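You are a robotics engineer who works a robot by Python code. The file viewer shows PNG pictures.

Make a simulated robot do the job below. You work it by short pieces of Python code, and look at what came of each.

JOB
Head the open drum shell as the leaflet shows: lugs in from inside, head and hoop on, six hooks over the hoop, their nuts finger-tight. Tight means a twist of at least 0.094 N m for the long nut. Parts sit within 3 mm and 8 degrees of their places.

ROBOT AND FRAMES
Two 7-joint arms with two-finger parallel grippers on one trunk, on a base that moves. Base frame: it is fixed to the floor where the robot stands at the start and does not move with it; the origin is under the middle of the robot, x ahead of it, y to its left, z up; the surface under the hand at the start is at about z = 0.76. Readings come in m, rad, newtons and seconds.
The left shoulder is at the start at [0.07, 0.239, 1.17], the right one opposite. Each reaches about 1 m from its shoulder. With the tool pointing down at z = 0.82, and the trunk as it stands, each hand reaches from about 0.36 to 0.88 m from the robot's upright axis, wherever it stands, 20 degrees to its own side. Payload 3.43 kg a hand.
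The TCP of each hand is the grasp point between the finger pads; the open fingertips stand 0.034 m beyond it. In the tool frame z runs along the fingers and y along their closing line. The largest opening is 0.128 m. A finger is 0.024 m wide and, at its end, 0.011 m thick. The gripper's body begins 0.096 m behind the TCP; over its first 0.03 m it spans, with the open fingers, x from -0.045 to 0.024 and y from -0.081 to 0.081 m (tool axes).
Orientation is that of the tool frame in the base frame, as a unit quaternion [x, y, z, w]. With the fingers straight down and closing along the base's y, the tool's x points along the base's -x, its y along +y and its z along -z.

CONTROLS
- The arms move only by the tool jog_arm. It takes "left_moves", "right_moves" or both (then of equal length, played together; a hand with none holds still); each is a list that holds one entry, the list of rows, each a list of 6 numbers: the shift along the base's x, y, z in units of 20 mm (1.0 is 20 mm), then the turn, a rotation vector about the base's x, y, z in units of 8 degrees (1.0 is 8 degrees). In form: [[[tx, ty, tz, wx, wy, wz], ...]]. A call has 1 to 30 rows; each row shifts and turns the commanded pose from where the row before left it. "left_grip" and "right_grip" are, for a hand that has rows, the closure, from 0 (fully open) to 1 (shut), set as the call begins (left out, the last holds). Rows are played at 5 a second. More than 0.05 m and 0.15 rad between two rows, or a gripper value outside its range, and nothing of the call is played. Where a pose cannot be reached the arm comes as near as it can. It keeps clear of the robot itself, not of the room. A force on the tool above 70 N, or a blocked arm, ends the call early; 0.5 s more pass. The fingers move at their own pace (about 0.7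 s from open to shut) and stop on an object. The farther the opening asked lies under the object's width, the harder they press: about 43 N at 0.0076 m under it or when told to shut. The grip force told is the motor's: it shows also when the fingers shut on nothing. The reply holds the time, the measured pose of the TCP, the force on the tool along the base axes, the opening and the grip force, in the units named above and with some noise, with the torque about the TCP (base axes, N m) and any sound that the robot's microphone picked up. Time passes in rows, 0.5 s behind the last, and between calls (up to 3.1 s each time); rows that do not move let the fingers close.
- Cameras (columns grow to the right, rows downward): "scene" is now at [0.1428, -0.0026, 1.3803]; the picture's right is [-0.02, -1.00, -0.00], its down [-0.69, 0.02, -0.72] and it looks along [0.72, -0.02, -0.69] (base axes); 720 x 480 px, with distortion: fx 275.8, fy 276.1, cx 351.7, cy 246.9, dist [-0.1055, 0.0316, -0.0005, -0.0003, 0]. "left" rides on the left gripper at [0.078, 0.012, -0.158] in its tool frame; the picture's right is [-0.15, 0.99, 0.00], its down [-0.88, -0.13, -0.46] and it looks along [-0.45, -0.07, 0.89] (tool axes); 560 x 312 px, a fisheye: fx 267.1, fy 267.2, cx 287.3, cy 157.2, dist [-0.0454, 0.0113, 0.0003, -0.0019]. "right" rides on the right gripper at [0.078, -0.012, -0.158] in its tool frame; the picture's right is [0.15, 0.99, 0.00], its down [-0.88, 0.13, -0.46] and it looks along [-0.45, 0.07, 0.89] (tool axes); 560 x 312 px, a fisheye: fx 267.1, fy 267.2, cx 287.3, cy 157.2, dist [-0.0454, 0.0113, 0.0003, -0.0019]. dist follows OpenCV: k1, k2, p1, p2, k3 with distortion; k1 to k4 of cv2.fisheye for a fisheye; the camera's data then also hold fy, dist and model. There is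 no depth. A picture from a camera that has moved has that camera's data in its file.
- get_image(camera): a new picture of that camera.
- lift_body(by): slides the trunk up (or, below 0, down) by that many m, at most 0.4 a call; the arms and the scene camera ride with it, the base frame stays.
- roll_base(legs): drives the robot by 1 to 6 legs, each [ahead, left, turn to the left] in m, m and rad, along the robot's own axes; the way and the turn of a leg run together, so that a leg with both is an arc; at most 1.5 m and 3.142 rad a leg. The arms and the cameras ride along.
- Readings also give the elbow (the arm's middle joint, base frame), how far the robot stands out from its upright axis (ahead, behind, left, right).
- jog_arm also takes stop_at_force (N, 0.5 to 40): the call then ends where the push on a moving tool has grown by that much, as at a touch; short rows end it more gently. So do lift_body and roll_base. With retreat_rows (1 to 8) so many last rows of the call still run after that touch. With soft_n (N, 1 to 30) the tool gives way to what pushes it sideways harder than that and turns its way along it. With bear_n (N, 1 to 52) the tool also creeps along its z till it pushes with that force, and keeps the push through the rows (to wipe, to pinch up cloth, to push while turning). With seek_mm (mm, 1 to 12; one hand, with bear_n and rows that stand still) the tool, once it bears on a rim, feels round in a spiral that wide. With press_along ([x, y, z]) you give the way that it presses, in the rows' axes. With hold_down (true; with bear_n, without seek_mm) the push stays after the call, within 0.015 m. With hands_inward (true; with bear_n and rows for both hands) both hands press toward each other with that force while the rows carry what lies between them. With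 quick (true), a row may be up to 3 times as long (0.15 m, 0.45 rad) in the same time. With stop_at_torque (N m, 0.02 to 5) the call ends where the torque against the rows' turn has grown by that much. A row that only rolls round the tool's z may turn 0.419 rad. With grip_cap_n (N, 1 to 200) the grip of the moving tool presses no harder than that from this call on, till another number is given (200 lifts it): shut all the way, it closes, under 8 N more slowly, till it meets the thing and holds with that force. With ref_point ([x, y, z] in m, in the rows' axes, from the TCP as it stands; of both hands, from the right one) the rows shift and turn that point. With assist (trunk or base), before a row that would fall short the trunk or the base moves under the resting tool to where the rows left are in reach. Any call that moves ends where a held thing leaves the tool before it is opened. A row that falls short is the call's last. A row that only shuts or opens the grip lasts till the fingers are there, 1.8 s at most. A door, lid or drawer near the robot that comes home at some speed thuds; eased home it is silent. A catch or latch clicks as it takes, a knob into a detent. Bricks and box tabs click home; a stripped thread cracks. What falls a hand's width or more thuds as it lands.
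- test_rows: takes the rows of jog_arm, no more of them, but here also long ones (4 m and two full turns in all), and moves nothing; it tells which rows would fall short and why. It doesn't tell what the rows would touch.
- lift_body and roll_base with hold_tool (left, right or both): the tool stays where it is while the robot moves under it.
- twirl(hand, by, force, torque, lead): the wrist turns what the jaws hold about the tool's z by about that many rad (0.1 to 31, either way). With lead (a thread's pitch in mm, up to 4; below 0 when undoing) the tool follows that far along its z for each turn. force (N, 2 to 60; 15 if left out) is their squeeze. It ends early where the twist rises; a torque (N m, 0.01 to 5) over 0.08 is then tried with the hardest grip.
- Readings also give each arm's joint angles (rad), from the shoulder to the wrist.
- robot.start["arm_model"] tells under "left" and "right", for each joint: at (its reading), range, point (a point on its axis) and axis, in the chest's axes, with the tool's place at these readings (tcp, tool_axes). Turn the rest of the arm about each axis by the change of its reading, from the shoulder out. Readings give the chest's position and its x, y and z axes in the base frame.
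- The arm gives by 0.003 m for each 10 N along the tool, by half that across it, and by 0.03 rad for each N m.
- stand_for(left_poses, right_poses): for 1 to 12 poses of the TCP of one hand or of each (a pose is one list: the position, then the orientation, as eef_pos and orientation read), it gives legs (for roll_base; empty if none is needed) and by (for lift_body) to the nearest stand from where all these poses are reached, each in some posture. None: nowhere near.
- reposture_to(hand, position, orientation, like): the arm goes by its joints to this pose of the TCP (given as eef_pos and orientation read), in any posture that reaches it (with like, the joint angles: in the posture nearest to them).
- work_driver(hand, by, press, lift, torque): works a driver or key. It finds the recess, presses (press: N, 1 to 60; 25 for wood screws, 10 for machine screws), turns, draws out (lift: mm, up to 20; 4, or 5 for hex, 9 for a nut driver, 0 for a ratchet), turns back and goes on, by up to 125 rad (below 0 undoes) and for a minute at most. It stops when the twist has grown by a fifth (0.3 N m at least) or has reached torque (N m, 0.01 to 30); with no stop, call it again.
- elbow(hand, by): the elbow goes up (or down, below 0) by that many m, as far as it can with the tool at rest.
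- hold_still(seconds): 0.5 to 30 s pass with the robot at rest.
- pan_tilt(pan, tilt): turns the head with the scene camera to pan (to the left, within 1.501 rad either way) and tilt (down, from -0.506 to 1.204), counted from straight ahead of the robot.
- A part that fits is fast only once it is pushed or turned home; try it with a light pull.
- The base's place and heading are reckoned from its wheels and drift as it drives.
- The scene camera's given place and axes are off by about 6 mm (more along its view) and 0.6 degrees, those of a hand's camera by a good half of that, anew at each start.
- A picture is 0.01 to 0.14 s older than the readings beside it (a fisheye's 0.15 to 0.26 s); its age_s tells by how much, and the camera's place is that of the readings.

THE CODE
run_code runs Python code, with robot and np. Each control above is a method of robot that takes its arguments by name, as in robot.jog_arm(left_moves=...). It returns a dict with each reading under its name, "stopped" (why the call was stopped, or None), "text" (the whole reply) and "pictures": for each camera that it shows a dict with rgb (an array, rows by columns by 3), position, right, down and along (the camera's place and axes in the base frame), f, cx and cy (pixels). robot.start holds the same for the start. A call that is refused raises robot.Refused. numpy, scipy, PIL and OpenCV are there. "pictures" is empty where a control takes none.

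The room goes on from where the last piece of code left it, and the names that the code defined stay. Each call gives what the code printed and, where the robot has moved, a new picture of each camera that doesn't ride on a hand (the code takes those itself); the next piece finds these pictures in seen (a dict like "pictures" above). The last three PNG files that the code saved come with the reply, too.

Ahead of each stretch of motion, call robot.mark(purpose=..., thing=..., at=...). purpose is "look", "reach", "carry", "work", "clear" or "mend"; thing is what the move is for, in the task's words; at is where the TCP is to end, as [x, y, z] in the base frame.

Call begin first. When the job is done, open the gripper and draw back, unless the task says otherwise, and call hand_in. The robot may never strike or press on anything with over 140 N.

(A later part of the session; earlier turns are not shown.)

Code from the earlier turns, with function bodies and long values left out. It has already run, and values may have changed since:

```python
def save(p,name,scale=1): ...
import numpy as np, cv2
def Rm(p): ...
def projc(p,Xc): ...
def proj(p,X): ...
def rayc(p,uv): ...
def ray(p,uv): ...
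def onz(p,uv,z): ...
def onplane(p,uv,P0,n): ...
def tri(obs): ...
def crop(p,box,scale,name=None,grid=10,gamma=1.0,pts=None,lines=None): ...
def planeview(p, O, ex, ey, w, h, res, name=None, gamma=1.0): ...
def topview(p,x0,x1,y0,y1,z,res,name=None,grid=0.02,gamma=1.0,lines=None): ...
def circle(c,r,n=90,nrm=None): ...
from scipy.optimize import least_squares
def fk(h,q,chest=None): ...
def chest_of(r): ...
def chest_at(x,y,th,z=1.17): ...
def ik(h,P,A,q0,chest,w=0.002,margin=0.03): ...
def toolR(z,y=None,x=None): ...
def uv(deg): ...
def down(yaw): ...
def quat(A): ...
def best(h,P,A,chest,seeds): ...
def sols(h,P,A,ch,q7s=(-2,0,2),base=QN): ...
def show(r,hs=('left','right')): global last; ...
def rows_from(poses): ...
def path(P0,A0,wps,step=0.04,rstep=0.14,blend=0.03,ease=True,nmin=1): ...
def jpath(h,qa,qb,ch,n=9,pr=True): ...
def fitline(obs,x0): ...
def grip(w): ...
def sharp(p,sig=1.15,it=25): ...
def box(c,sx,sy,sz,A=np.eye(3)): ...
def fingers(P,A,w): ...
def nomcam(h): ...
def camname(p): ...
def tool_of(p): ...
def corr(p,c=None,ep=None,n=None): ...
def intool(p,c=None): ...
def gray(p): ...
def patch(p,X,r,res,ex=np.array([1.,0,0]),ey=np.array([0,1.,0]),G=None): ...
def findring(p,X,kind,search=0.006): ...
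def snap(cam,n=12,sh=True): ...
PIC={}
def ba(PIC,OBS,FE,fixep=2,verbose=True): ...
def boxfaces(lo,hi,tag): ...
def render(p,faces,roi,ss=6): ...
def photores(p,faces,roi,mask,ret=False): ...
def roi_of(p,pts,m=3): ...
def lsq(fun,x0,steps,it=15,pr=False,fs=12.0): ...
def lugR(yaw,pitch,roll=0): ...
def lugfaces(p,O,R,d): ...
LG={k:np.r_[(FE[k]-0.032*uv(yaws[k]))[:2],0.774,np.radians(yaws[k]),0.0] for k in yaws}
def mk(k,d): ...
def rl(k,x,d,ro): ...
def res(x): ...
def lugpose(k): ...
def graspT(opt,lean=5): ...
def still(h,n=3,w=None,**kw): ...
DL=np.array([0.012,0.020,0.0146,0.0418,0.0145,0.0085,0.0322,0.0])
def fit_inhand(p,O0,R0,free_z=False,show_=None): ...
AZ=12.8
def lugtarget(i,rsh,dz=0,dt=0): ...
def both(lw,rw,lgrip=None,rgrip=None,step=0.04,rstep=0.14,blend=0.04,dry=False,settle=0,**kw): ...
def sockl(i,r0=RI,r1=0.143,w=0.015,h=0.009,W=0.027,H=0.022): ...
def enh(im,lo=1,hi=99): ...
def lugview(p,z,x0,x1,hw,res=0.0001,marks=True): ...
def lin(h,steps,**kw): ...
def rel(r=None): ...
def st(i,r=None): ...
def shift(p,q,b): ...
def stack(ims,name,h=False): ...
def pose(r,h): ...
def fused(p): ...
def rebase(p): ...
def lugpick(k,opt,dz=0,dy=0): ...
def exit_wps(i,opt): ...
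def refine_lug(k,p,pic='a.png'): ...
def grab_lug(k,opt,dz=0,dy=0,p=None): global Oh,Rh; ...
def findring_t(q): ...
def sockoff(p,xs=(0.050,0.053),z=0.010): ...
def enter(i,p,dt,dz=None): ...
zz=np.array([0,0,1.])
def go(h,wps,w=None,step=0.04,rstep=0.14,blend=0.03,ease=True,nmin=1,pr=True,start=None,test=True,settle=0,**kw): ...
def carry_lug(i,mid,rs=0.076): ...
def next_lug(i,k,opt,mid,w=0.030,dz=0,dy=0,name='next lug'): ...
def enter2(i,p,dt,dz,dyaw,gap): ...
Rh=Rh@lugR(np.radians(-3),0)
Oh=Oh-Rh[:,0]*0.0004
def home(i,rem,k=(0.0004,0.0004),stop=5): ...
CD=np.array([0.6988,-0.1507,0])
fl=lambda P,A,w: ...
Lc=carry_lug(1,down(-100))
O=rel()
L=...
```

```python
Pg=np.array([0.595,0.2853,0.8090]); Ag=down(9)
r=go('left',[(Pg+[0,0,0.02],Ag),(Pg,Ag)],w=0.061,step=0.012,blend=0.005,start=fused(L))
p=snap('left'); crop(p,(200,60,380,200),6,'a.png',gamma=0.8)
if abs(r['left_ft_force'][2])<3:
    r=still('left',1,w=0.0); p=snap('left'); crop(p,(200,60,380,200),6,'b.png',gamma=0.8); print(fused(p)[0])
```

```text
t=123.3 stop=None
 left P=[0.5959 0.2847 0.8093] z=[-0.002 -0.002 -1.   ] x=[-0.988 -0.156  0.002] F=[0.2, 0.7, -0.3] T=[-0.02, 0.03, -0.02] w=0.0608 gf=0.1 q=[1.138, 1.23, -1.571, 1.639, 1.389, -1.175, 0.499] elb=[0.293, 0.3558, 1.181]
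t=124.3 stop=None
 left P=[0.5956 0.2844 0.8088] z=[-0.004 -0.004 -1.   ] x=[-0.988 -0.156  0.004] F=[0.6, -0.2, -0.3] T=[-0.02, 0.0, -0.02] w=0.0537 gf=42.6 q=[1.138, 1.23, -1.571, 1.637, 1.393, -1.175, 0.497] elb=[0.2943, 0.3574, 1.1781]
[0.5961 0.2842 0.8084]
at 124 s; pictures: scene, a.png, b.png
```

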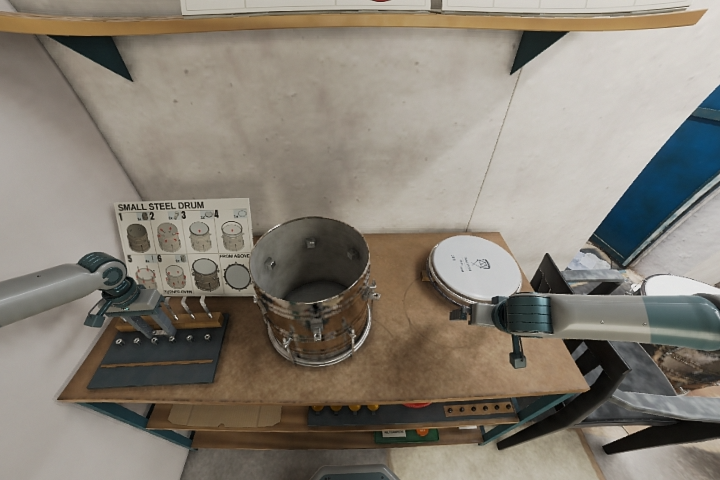

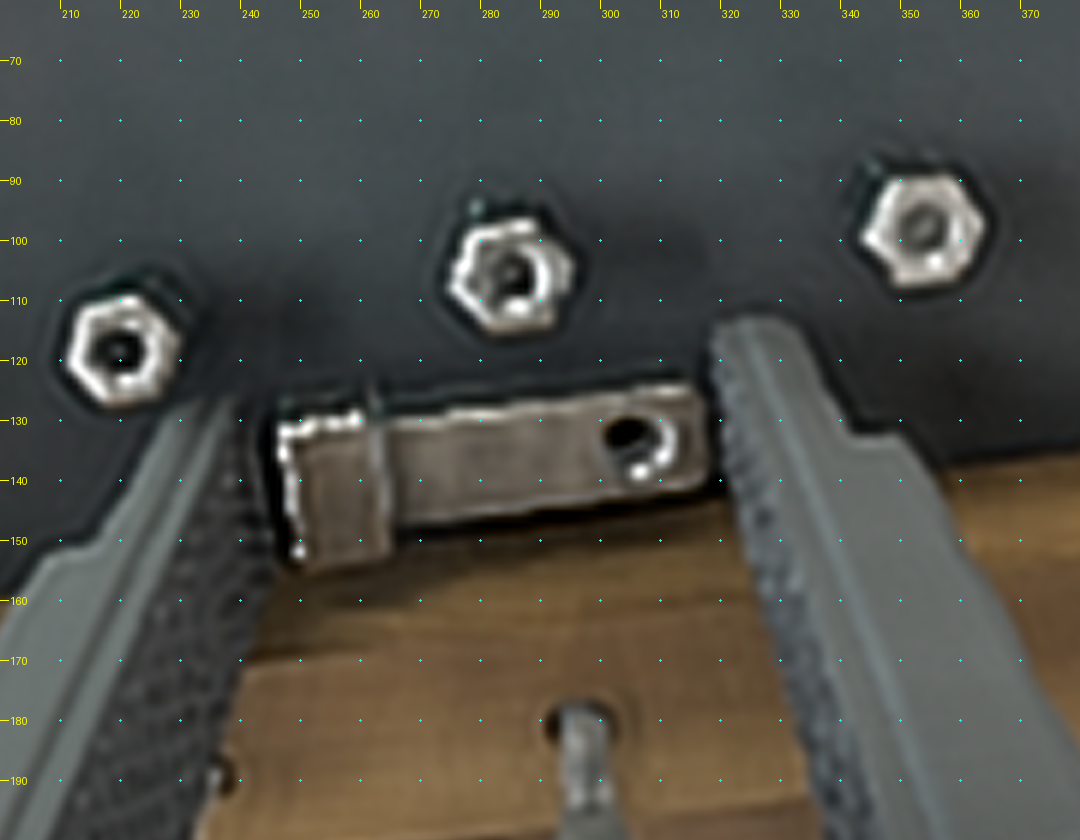

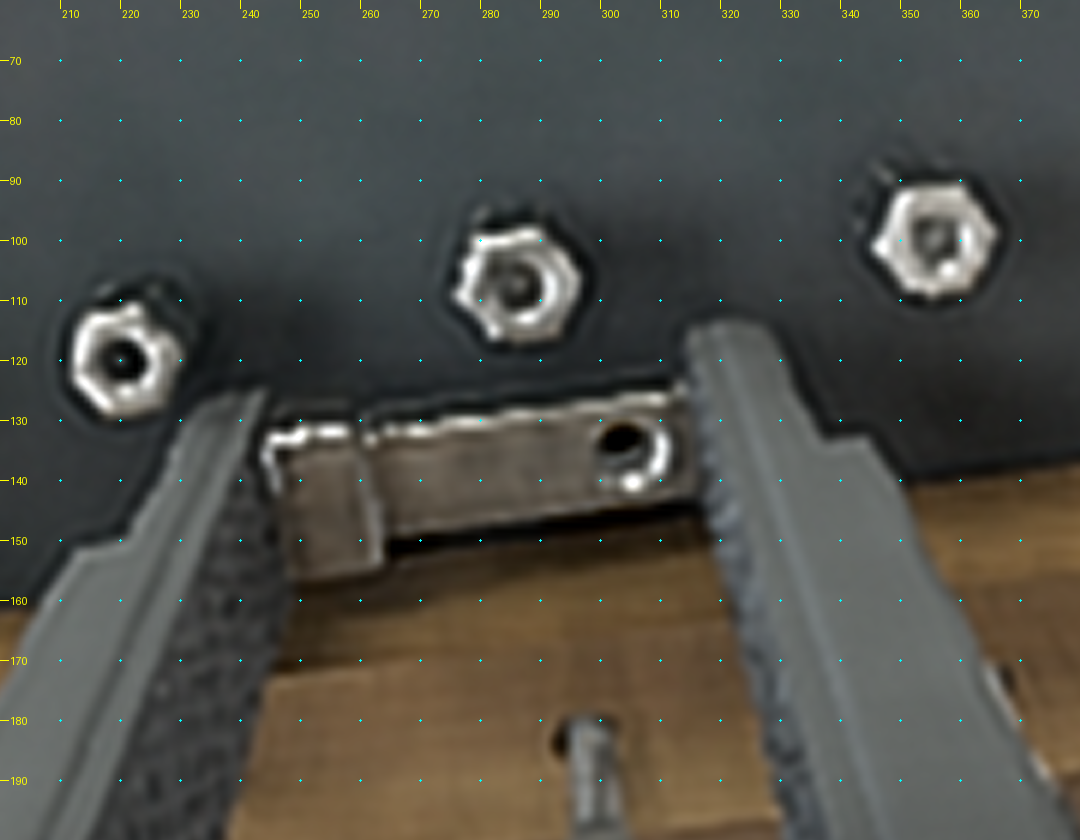

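```python
P0,A0=fused(p); Pd=np.array([0.483,0.215,0.8088])
robot.mark(purpose='carry',thing='last lug to a free place on the tray',at=Pd.tolist())
r=go('left',[(P0+[-0.002,0,0.032],None),(Pd+[0,0,0.03],None),(Pd,None)],step=0.025,blend=0.012,start=(P0,A0),settle=1)
r=still('left',1,w=0.066)
p=rebase(snap('left')); P,A=fused(p)
LG['E'][:2]=(P-0.0149*uv(98.5)+0.002*uv(9))[:2]; LG['E'][3]=np.radians(98.5); refine_lug('E',p,'b.png')
Pg,Ag=lugpick('E',1)
robot.mark(purpose='reach',thing='last lug, by its head',at=Pg.tolist())
r=go('left',[(P+[0,0,0.03],None),(Pg+[0,0,0.035],Ag)],blend=0.01,settle=1)
L=rebase(snap('left')); refine_lug('E',L)
```

```text
t=126.7 stop=None
 left P=[0.4818 0.2166 0.8091] z=[-0.002 -0.    -1.   ] x=[-0.988 -0.156  0.002] F=[0.2, -0.5, -0.7] T=[-0.04, 0.0, -0.02] w=0.0537 gf=42.8 q=[1.023, 1.398, -1.588, 2.072, 1.196, -1.136, 0.813] elb=[0.22, 0.3754, 1.1988]
t=127.2 stop=None
 left P=[0.4817 0.2169 0.8091] z=[-0.002 -0.    -1.   ] x=[-0.988 -0.156  0.002] F=[-0.1, 0.4, -0.1] T=[0.03, 0.01, 0.02] w=0.0656 gf=0.0 q=[1.023, 1.4, -1.588, 2.072, 1.197, -1.136, 0.81] elb=[0.22, 0.3754, 1.1988]
E moved [-1.6 -0.2] yaw 0.1 rms 13.6
t=130.8 stop=None
 left P=[0.4871 0.1869 0.8431] z=[-0.004 -0.005 -1.   ] x=[-0.147  0.989 -0.004] F=[0.6, 0.0, -0.2] T=[0.0, -0.03, -0.01] w=0.0656 gf=0.2 q=[1.21, 1.389, -1.689, 2.166, 1.239, -1.22, -0.688] elb=[0.2342, 0.3741, 1.2045]
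E moved [-0.7 -0.1] yaw -0.3 rms 26.7
at 131 s; pictures: scene, b.png, a.png
```

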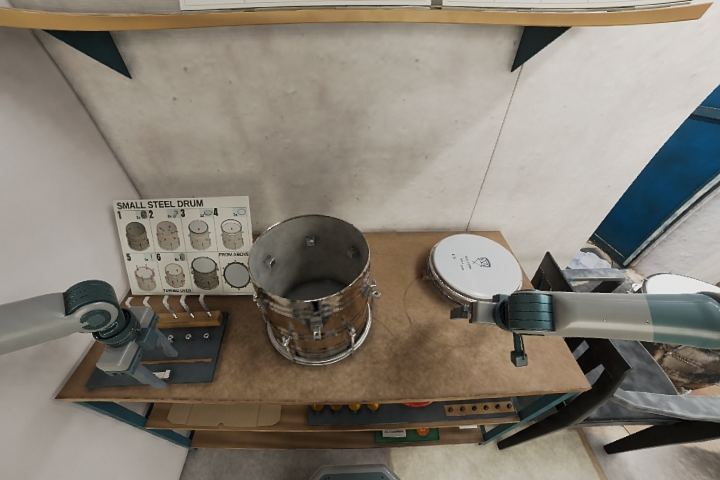

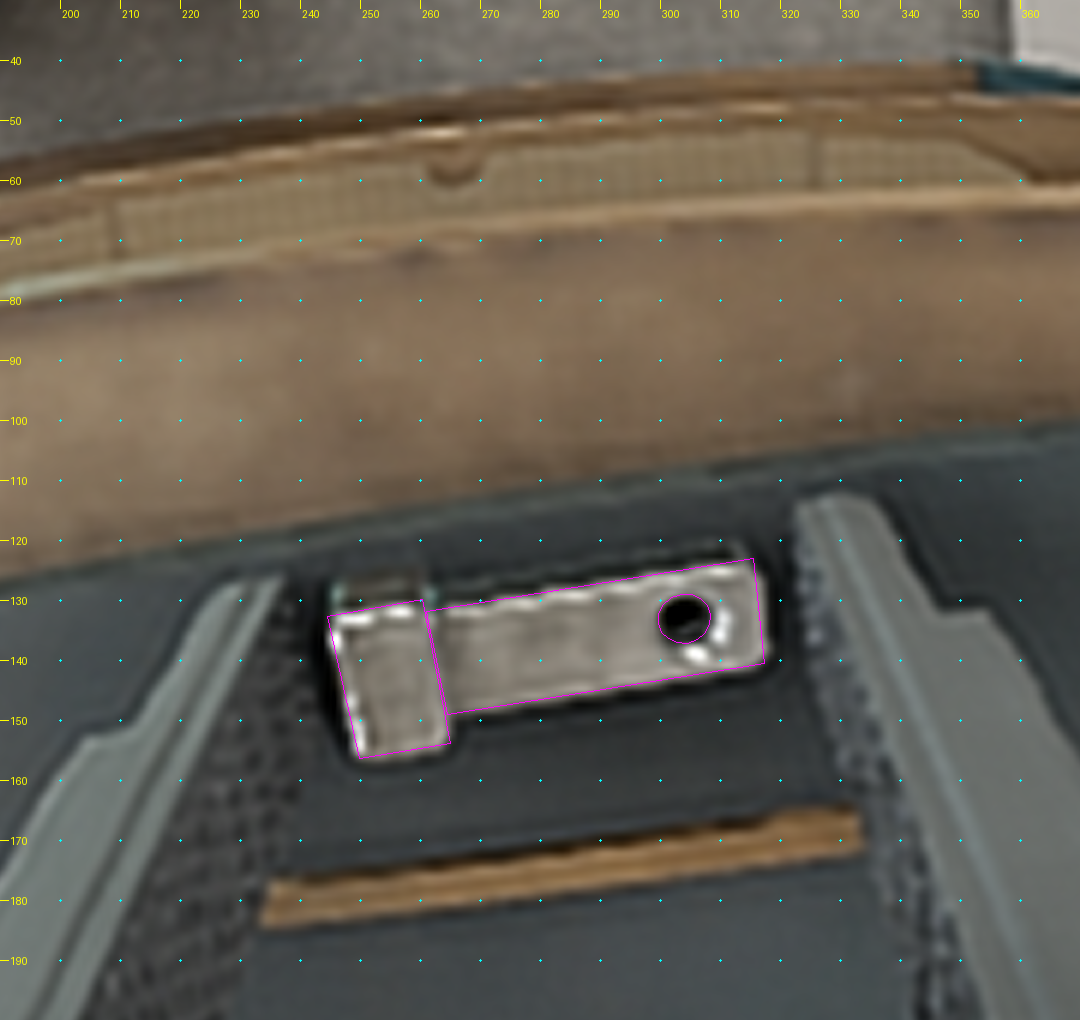

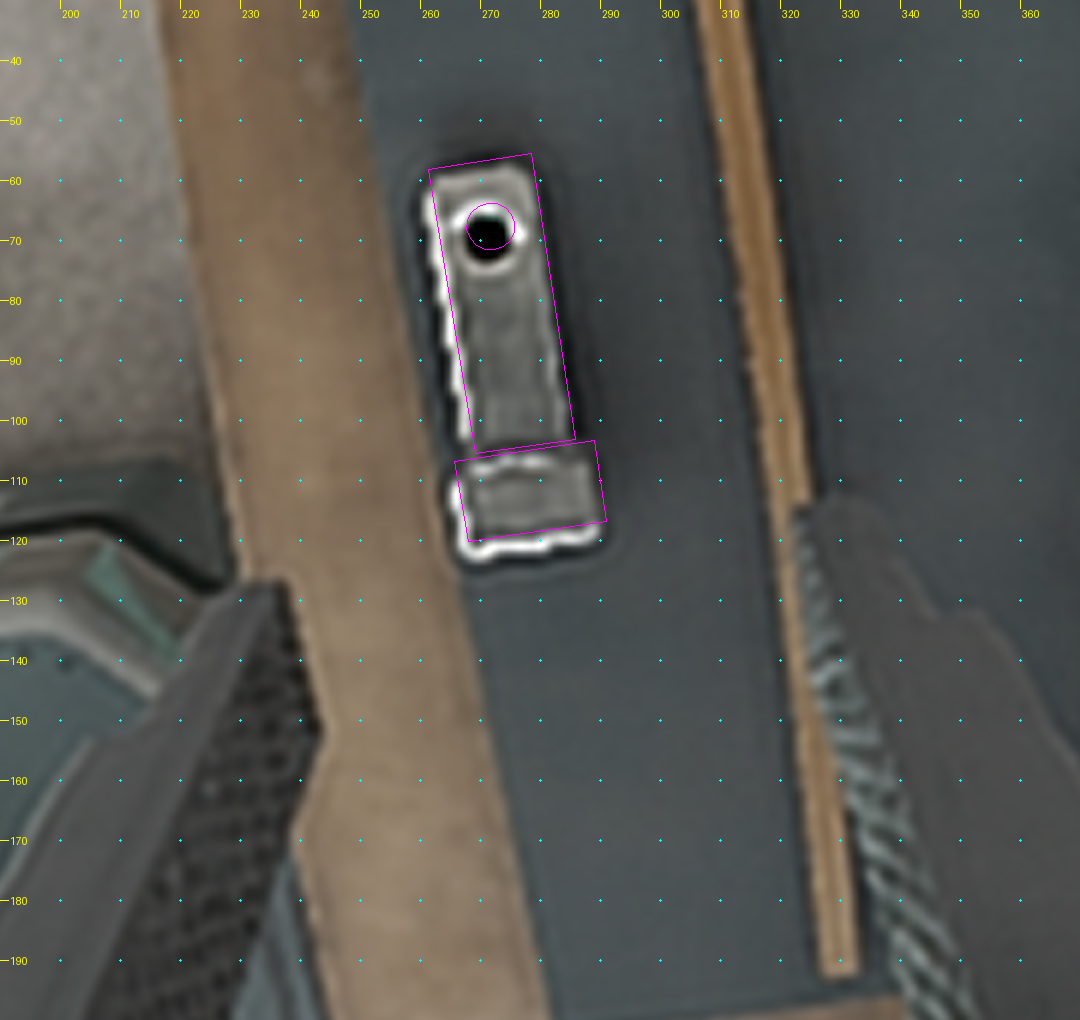

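```python
LG['E'][1]-=0.002; LG['E'][0]-=0.0006
_go=go
def grab_lug(k,opt,dz=0,dy=0,p=None,w=None):
    global Oh,Rh
    Pg,Ag=lugpick(k,opt,dz,dy)
    go('left',[(Pg,Ag)],step=0.015,start=fused(p) if p else None,w=w)
    r=still('left',1,w=0.0)
    Lg=snap('left'); P,A=fused(Lg); x=LG[k]
    Oh=A.T@(x[:3]-P); Rw=A.T@lugR(x[3],x[4]); ax=Rw[:,0].copy(); ax[1]=0; ax/=np.linalg.norm(ax); y=np.array([0,np.sign(Rw[1,1]),0]); Rh=np.array([ax,y,np.cross(ax,y)]).T
    print('Oh',Oh*1000,'axis',ax); Oh[1]=0
    q=intool(Lg); u_,sc,Y=findring_t(q); print('eye corr',np.round(Y*1000,2),sc); Oh=Oh+Rh[:,0]*Y[0]
    crop(q,(230,50,330,200),7,'b.png',gamma=0.8,lines=[np.r_[f[1],f[1][:1]] for f in lugfaces(q,Oh,Rh,DL) if f[0] in('s+z','h+z','eye','ck')])
    return Lg
Lg=grab_lug('E',1,dz=0.0012,p=L,w=0.030)
if 0.017<last['left_gripper_width']<0.021 and 0.0125<Oh[0]<0.019:
    Lc=carry_lug(2,down(-62)); print(sockoff(Lc,(0.052,0.055)),sockoff(Lc,(0.063,0.065)))
```

```text
t=131.9 stop=None
 left P=[0.4847 0.1853 0.8085] z=[-0.     0.003 -1.   ] x=[-0.145  0.989  0.003] F=[-0.3, 0.4, -0.2] T=[0.02, 0.01, 0.03] w=0.0297 gf=0.0 q=[1.145, 1.358, -1.716, 2.133, 1.164, -1.155, -0.656] elb=[0.2421, 0.3696, 1.1917]
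t=132.5 stop=None
 left P=[0.4845 0.1855 0.8084] z=[-0.     0.003 -1.   ] x=[-0.145  0.989  0.003] F=[0.9, 0.3, -0.3] T=[0.0, 0.02, 0.01] w=0.0190 gf=42.5 q=[1.143, 1.358, -1.716, 2.131, 1.164, -1.155, -0.658] elb=[0.2421, 0.3696, 1.1917]
Oh [14.822   1.3058 29.5809] axis [0.997 0.    0.077]
eye corr [ 0.4 -0.4  0. ] 0.8251640200614929
t=137.6 stop=None
 left P=[ 0.6577 -0.1081  0.971 ] z=[-0.047  0.062 -0.997] x=[-0.678  0.731  0.077] F=[0.1, 0.2, -0.3] T=[0.01, 0.01, 0.02] w=0.0190 gf=43.3 q=[1.491, 0.562, -1.581, 1.923, 1.513, -1.616, 0.438] elb=[0.5314, 0.1888, 1.216]
fused r 76.4 t 0.9 z 941.7
r 76.7 t 1.0 z 942.7 F u,t,z [ 0.1 -0.2 -0.3] T [ 0.   -0.01  0.02] pitch 0.0 roll -0.4 yaw 0.0
eye (0.727034330368042, array([ 0.0002, -0.0004,  0.    ]))
0.0004999999999999224 0.0015999999999999157
at 138 s; pictures: scene, b.png, a.png
```

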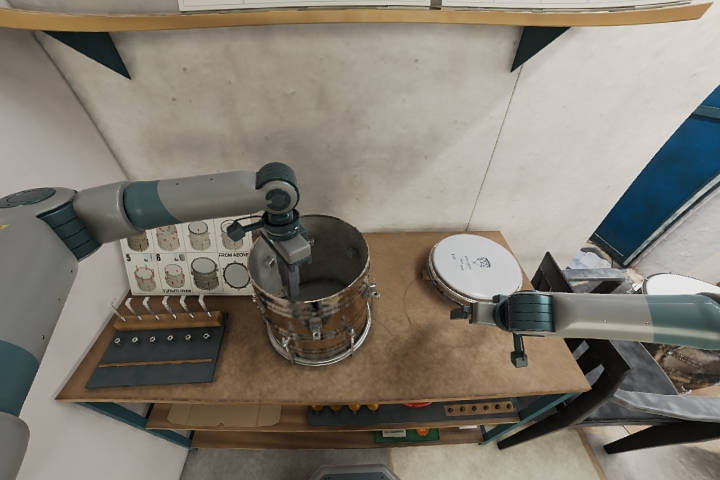

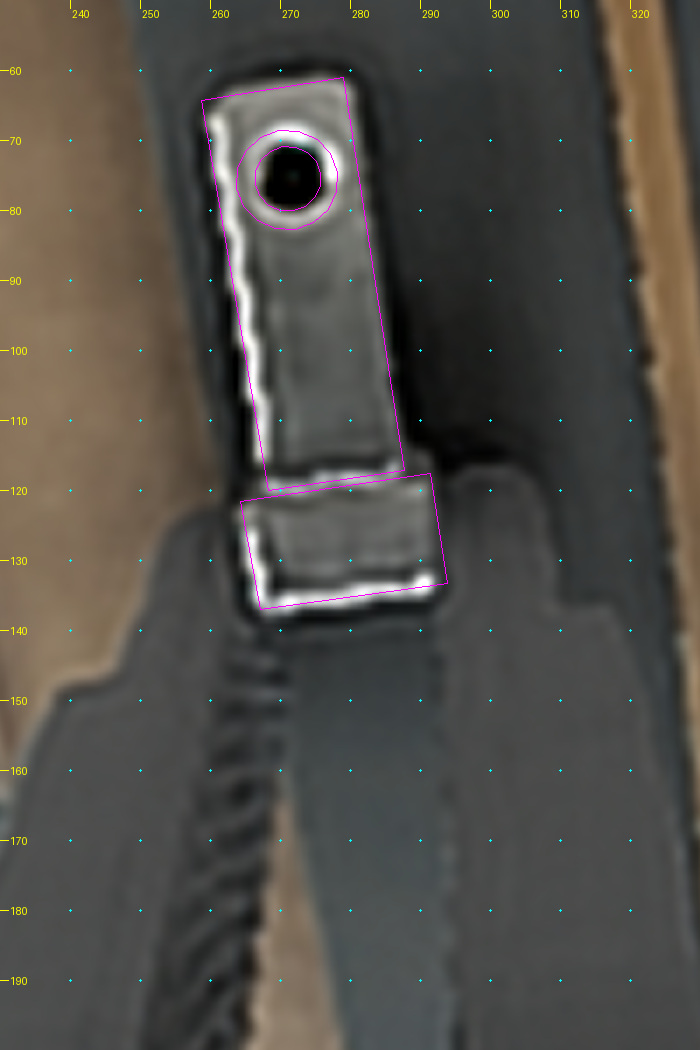

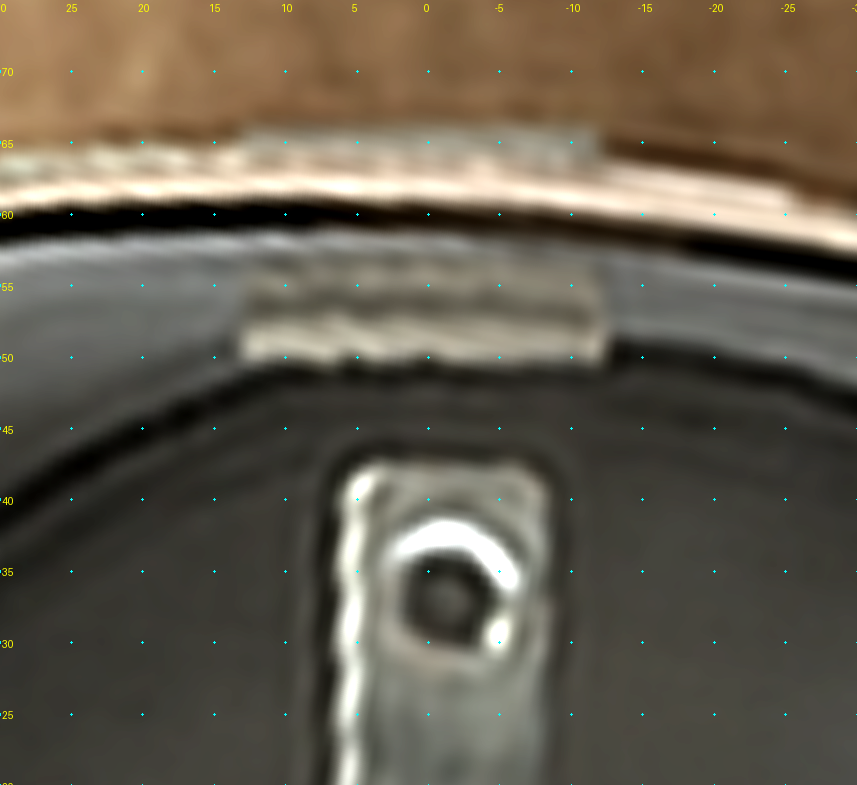

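```python
p=enter2(2,Lc,0.001,-0.0021,0.3,0.0073)
```

```text
t=140.0 stop=stopped in row 9 (left hand): the force on the tool changed by as much as was asked; the commanded pose now lies on the row's line, as far along as the tool got
 left P=[ 0.6527 -0.1018  0.9661] z=[-0.047  0.057 -0.997] x=[-0.684  0.726  0.074] F=[1.3, -1.3, -1.5] T=[-0.06, 0.01, 0.04] w=0.0190 gf=42.7 q=[1.484, 0.581, -1.58, 1.946, 1.504, -1.611, 0.449] elb=[0.5277, 0.1946, 1.2162]
r 84.6 t 0.6 z 937.7 F u,t,z [-1.8 -0.1 -1.5] T [0.05 0.04 0.04] pitch -0.2 roll -0.3 yaw 0.5
None
at 140 s; pictures: scene, a.png
```

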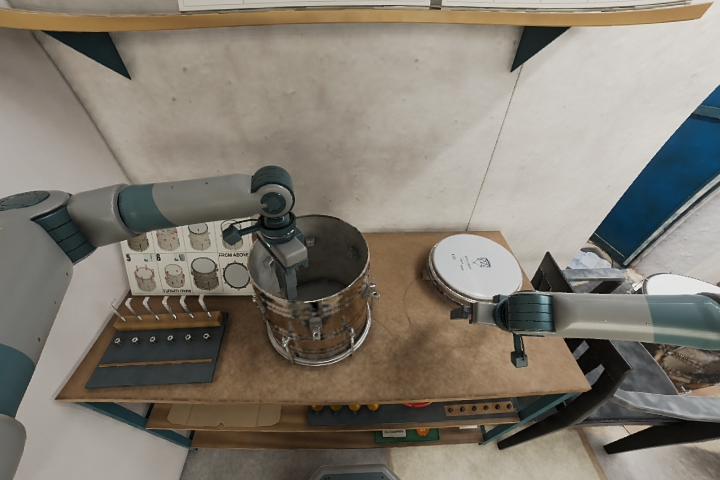

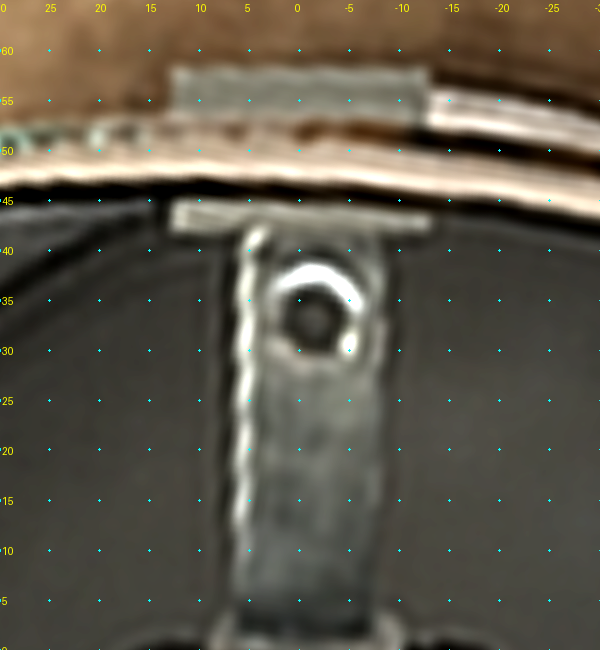

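```python
u=uv(AZ+120); tt=uv(AZ+210); print(fused(p)[0]+fused(p)[1]@Oh)
r=lin('left',[-u*0.0008+zz*0.001+tt*0.0007,zz*0.0009]+[u*0.001]*6+[u*0.002]*2+[0*u]*2,stop_at_force=4); st(2); print(r.get('left_mean force'))
p=snap('left',16); lugview(p,0.010,0.0,0.065,0.03,0.0001).save('a.png')
```

```text
[ 0.6409 -0.0898  0.9374]
t=142.2 stop=stopped in row 8 (left hand): the force on the tool changed by as much as was asked; the commanded pose now lies on the row's line, as far along as the tool got
 left P=[ 0.6513 -0.1011  0.9684] z=[-0.049  0.058 -0.997] x=[-0.684  0.726  0.076] F=[0.7, 0.0, -1.0] T=[0.03, -0.02, 0.0] w=0.0190 gf=42.9 q=[1.485, 0.583, -1.578, 1.953, 1.508, -1.616, 0.452] elb=[0.5263, 0.1958, 1.217]
{'stopped in row 8 (left hand)': "the force on the tool changed by as much as was asked; the commanded pose now lies on the row's line, as far along as the tool got"}
r 86.1 t 1.2 z 940.0 F u,t,z [-0.5 -0.5 -1. ] T [-0.04 -0.01  0.  ] pitch -0.1 roll -0.2 yaw 0.5
None
at 142 s; pictures: scene, a.png
```

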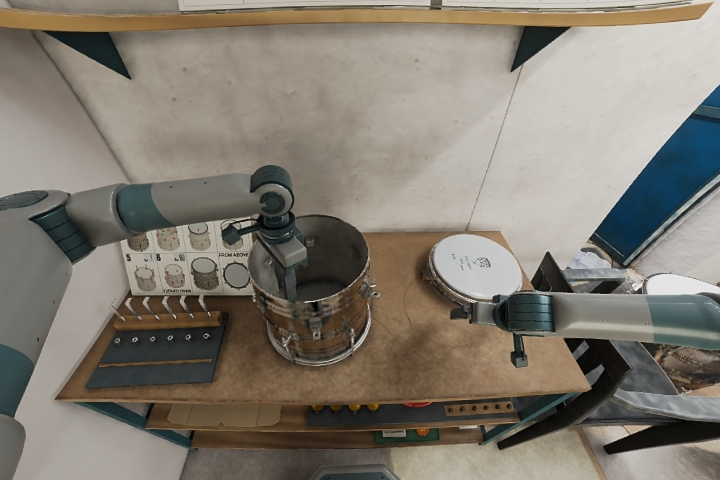

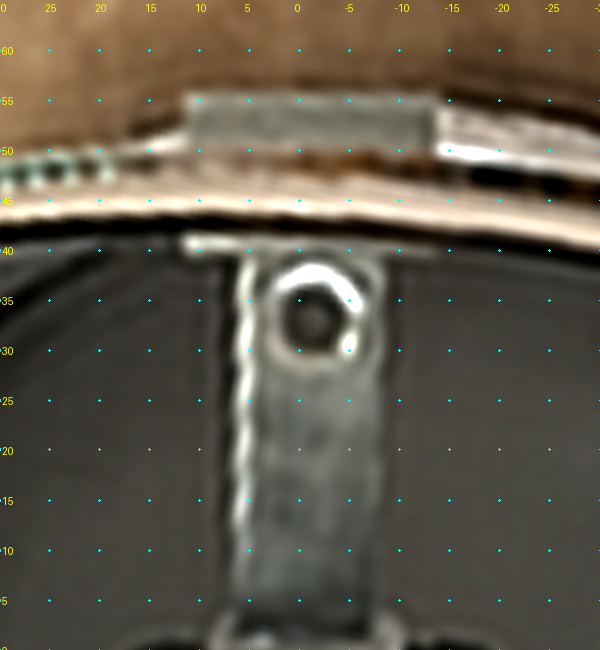

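```python
r=lin('left',[u*0.0008-tt*0.0002,u*0.0008,u*0.0008,u*0.0006]+[0*u]*3); st(2); print(np.array(r['left_mean force'])@np.array([u,tt,zz]).T)
p=snap('left',16); lugview(p,0.010,0.0,0.065,0.03,0.0001).save('a.png')
```

```text
t=143.6 stop=None
 left P=[ 0.6492 -0.0991  0.9686] z=[-0.05   0.061 -0.997] x=[-0.682  0.727  0.078] F=[0.3, -0.5, 1.9] T=[0.12, 0.08, -0.01] w=0.0190 gf=43.1 q=[1.485, 0.588, -1.58, 1.957, 1.51, -1.618, 0.452] elb=[0.5255, 0.1996, 1.2153]
r 89.1 t 1.3 z 940.3 F u,t,z [-0.6  0.1  1.9] T [-0.02 -0.14 -0.01] pitch 0.1 roll -0.3 yaw 0.4
[-1.0556 -0.8897  2.53  ]
at 144 s; pictures: scene, a.png
```

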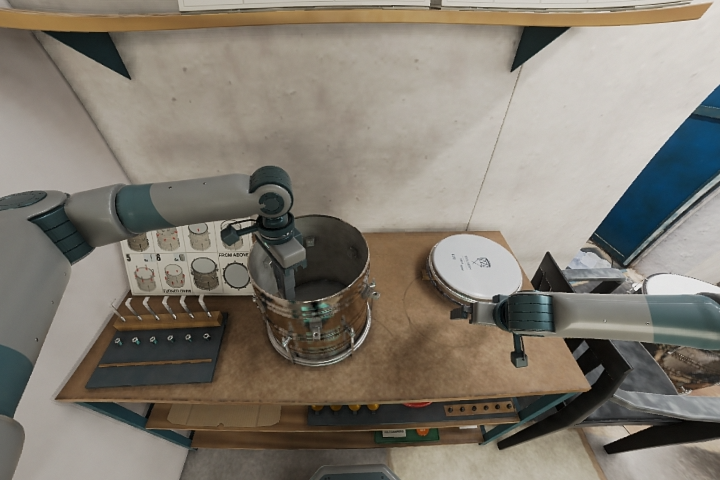

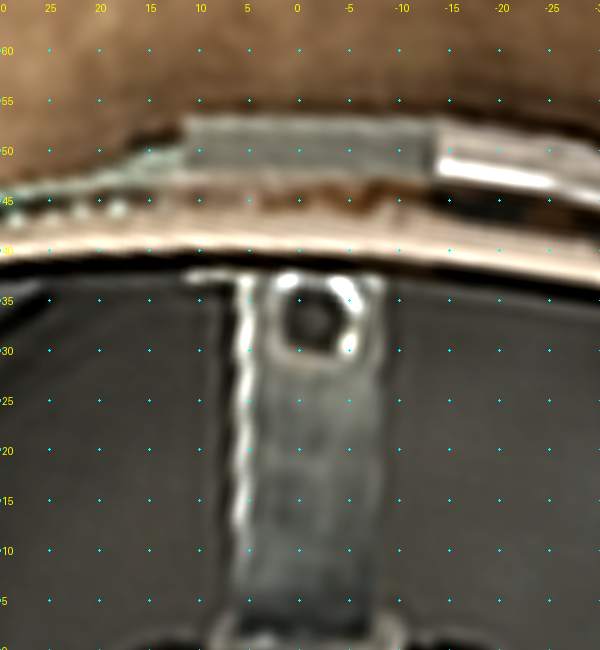

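```python
p=home(2,0.037,k=(0.0005,0.0004))
```

```text
t=147.4 stop=stopped in row 16 (left hand): the force on the tool changed by as much as was asked; the commanded pose now lies on the row's line, as far along as the tool got
 left P=[ 0.6252 -0.0716  0.9688] z=[-0.045  0.057 -0.997] x=[-0.684  0.726  0.072] F=[0.5, -1.5, -0.7] T=[-0.02, -0.03, -0.01] w=0.0190 gf=43.5 q=[1.477, 0.677, -1.574, 2.053, 1.501, -1.616, 0.461] elb=[0.5025, 0.2273, 1.2148]
{'stopped in row 16 (left hand)': "the force on the tool changed by as much as was asked; the commanded pose now lies on the row's line, as far along as the tool got"}
r 125.4 t 0.2 z 940.4 F u,t,z [-1.4  0.7 -0.7] T [-0.01  0.04 -0.01] pitch -0.3 roll -0.3 yaw 0.5
at 147 s; pictures: scene, a.png
```

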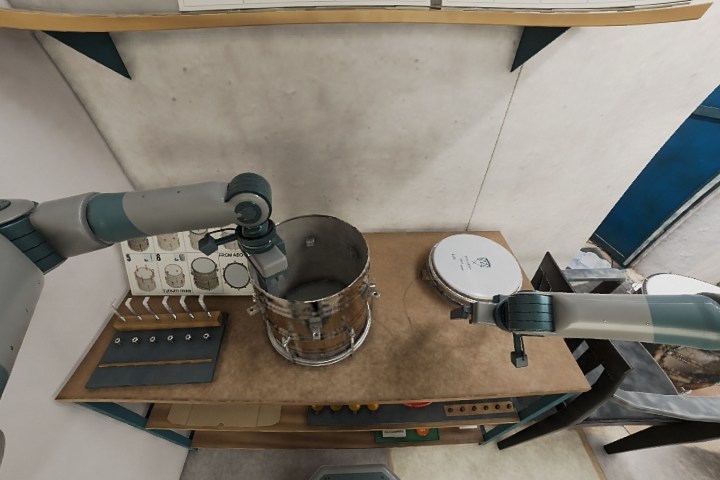

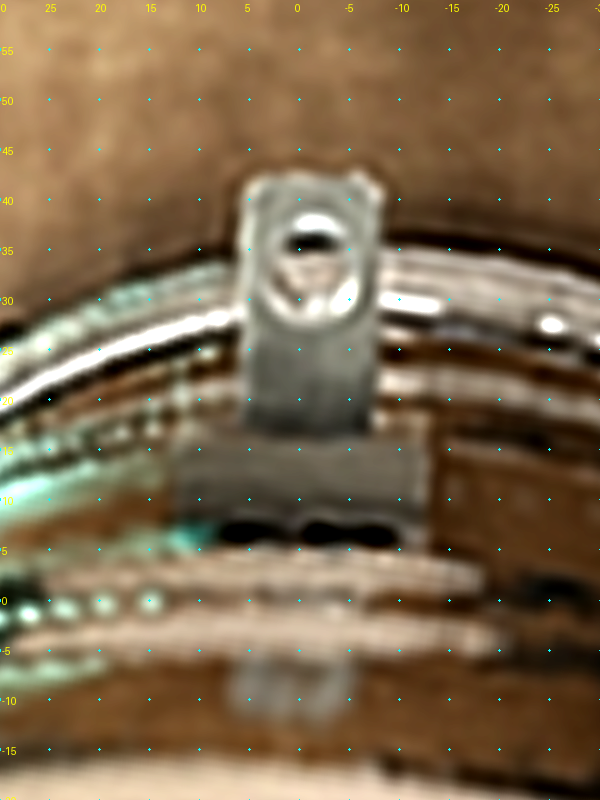

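```python
R8=snap('right',32); R8['ep']=2; S8=snap('scene',24); S8['ep']=2; PIC['R8']=R8; PIC['S8']=S8
crop(R8,(150,95,390,240),7,'a.png',gamma=0.85)
crop(R8,(205,100,305,195),14,'b.png',gamma=0.85,grid=5)
crop(R8,(300,135,390,240),12,'c.png',gamma=0.8,grid=5)
print(R8['position'])
```

```text
[ 0.5258 -0.5824  0.9371]
at 147 s; pictures: a.png, b.png, c.png
```

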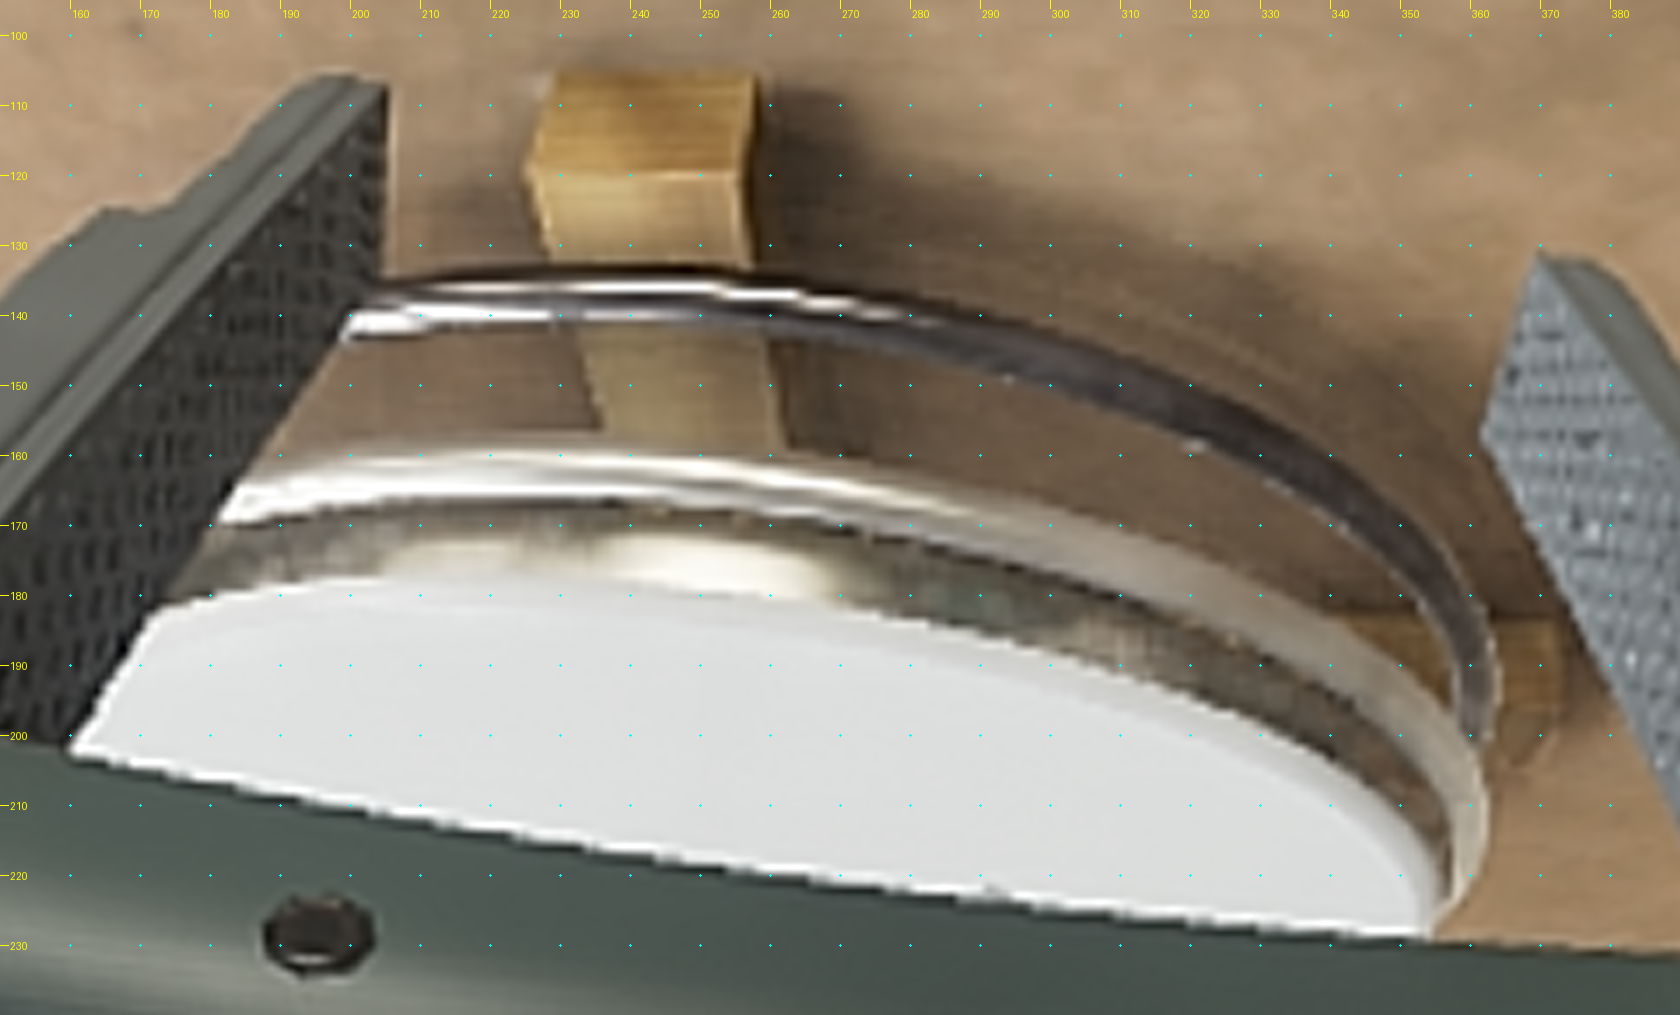

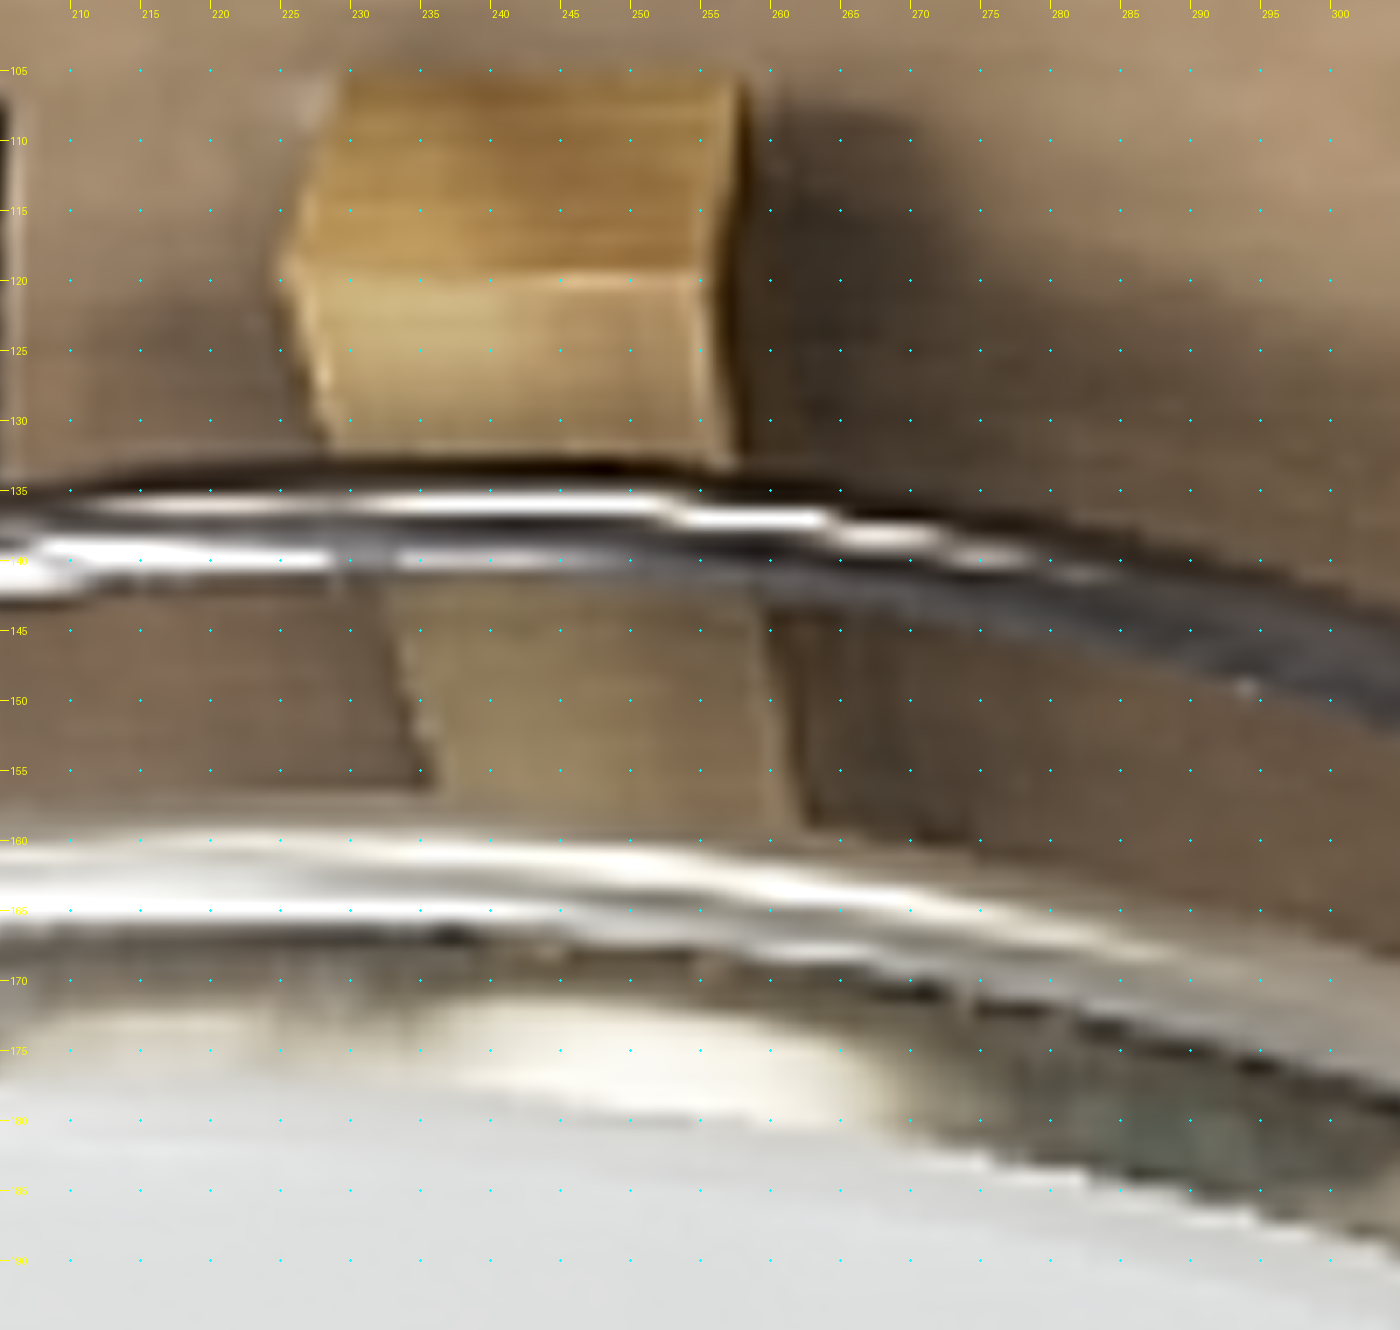

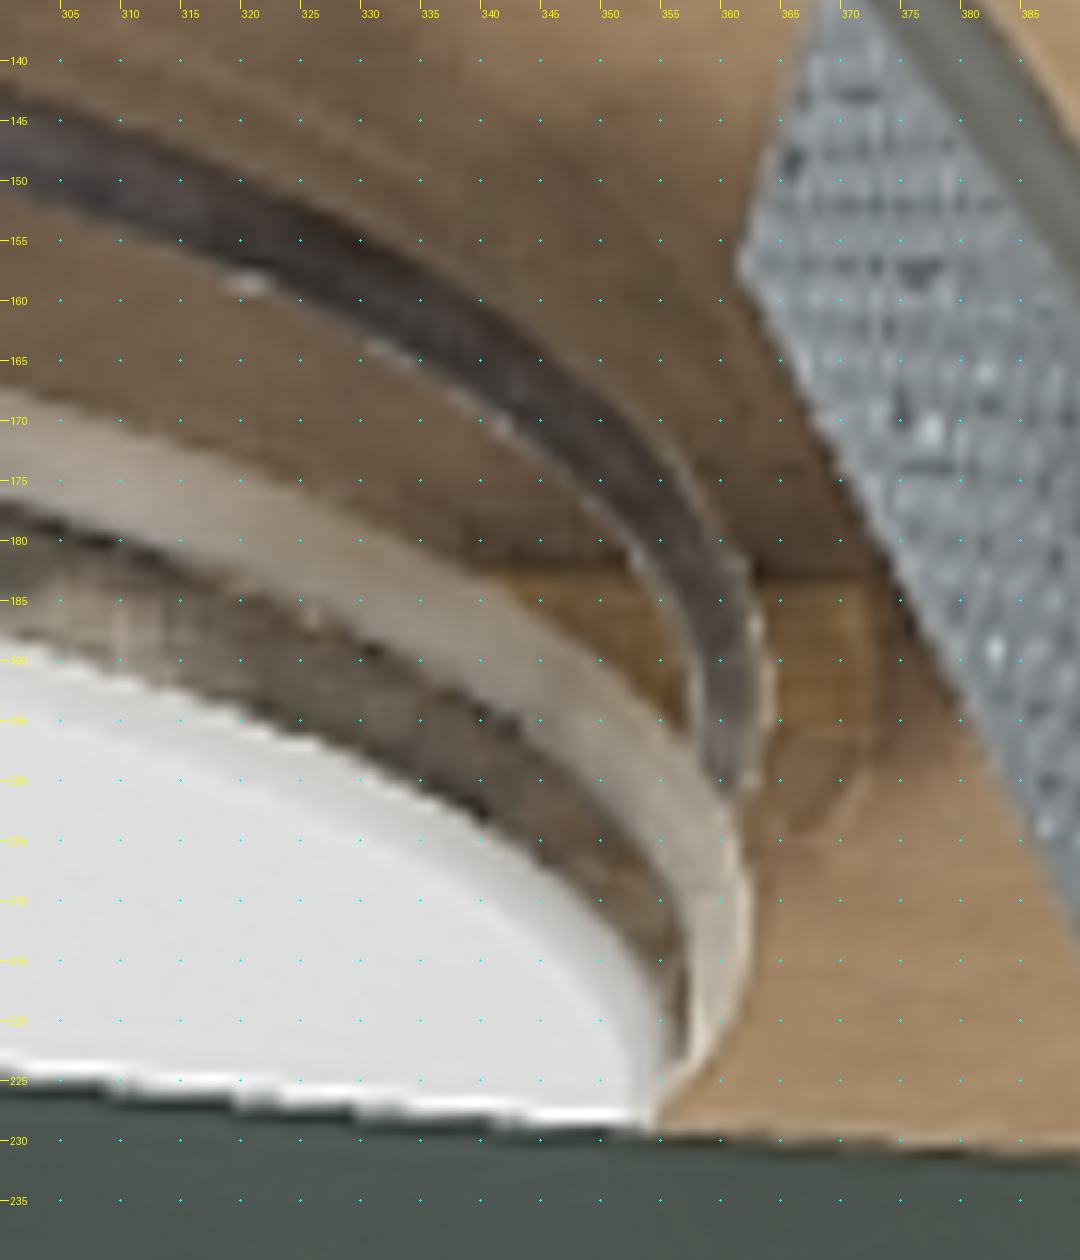

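```python
HP={'hoop':{'R8':[(210,138.5),(230,137.3),(250,137.3),(270,139.8),(300,146.7),(320,154.3),(340,165.2),(352,175.5),(359,186.5),(361,195)],
'S4':[(427.5,262),(432,280),(440,291),(448,297.5),(458,303.3),(472,308.7),(488,310),(500,307.8),(509,303)],
'S0':[(483.5,212),(490,224),(497,230),(511,238.7),(527,245),(540,247),(552,246.3),(560,243.5)],'R4':[(150,80),(165,79.5),(180,84.5),(192,92.5),(206,108),(213,124),(215.5,140)]},
'bead':{'R8':[(185,165),(210,162.3),(230,161.8),(250,163.3),(270,165.5),(300,172.3),(320,179.5),(340,189),(352,198),(358.5,207),(360,215)],
'S4':[(429.7,258),(433,272),(440,282),(450,290.7),(462,298.3),(476,302.5),(488,303.8),(503,302),(514,295.5),(519.5,287)],
'S0':[(486.3,205),(490,214),(502,225),(515,232),(530,237.7),(545,240),(558,239),(567,234)],'R4':[(125,94),(140,85),(155,82.7),(170,85.7),(185,94),(209,128),(211.3,147),(209,166),(200,179)]},
'white':{'R8':[(175,181.5),(200,178),(220,177.3),(250,179.3),(270,181.8),(300,188),(320,194.7),(340,204),(350,211.5),(355,219)],
'S4':[(433.5,256),(436,268),(445,282),(458,291.5),(475,298),(490,299.6),(505,297.5),(516,290.5),(465,234.5),(490,240),(510,254),(521,275),(445,239)],
'S0':[(490,202),(493,212),(503,221),(515,227.5),(530,233),(546,235.5),(560,234),(512,188),(540,193.5),(562,208)],'R4':[(130,92),(150,86.5),(165,88.5),(178,95),(191,106.5),(206,140),(207,160),(200,176),(175,191),(111.5,135),(118,158)]}}
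def fitcirc(D,x0,pics=PIC):
    def res(x):
        o=[]
        for k,u_ in D.items():
            C_=proj(pics[k],circle(x[:3],x[3],1500)); 
            for q in u_:
                j=np.argmin(((C_-q)**2).sum(1)); t=C_[(j+1)%1499]-C_[j-1]; t/=np.linalg.norm(t); o.append(t[0]*(q[1]-C_[j][1])-t[1]*(q[0]-C_[j][0]))
        return o
    s=least_squares(res,x0,x_scale=1e-3,diff_step=None,loss='soft_l1'); return s.x,np.round(np.sqrt(np.mean(s.fun**2)),2)
for k,z in(('hoop',0.785),('bead',0.81),('white',0.825)): print(k,*fitcirc(HP[k],[0.885,-0.63,z,0.14]))
print('cross end top',tri([(R8,(240.5,120)),(PIC['S4'],(487.5,317)),(PIC['R4'],(165.5,71.5))]))
print(onz(R8,[(226,120),(255.5,120.5),(237,157),(261,157),(372,197),(366,204)],0.779), onz(R8,[(229,105.5),(258,105.5)],0.76))
```

```text
hoop [ 0.8785 -0.6255  0.7834  0.1445] 0.48
bead [ 0.8804 -0.626   0.8104  0.1434] 0.5
white [ 0.8794 -0.6262  0.8244  0.1376] 0.55
cross end top (array([ 0.7156, -0.6342,  0.7773]), [[-1.0, 0.3], [-0.4, -0.0], [-0.0, -0.2]])
[[ 0.7142 -0.6469  0.779 ]
 [ 0.7124 -0.6184  0.779 ]
 [ 0.7781 -0.6442  0.779 ]
 [ 0.774  -0.6164  0.779 ]
 [ 0.856  -0.4642  0.779 ]
 [ 0.8814 -0.4656  0.779 ]] [[ 0.7142 -0.6482  0.76  ]
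 [ 0.712  -0.6188  0.76  ]]
at 147 s; pictures: none, as the robot has not moved
```

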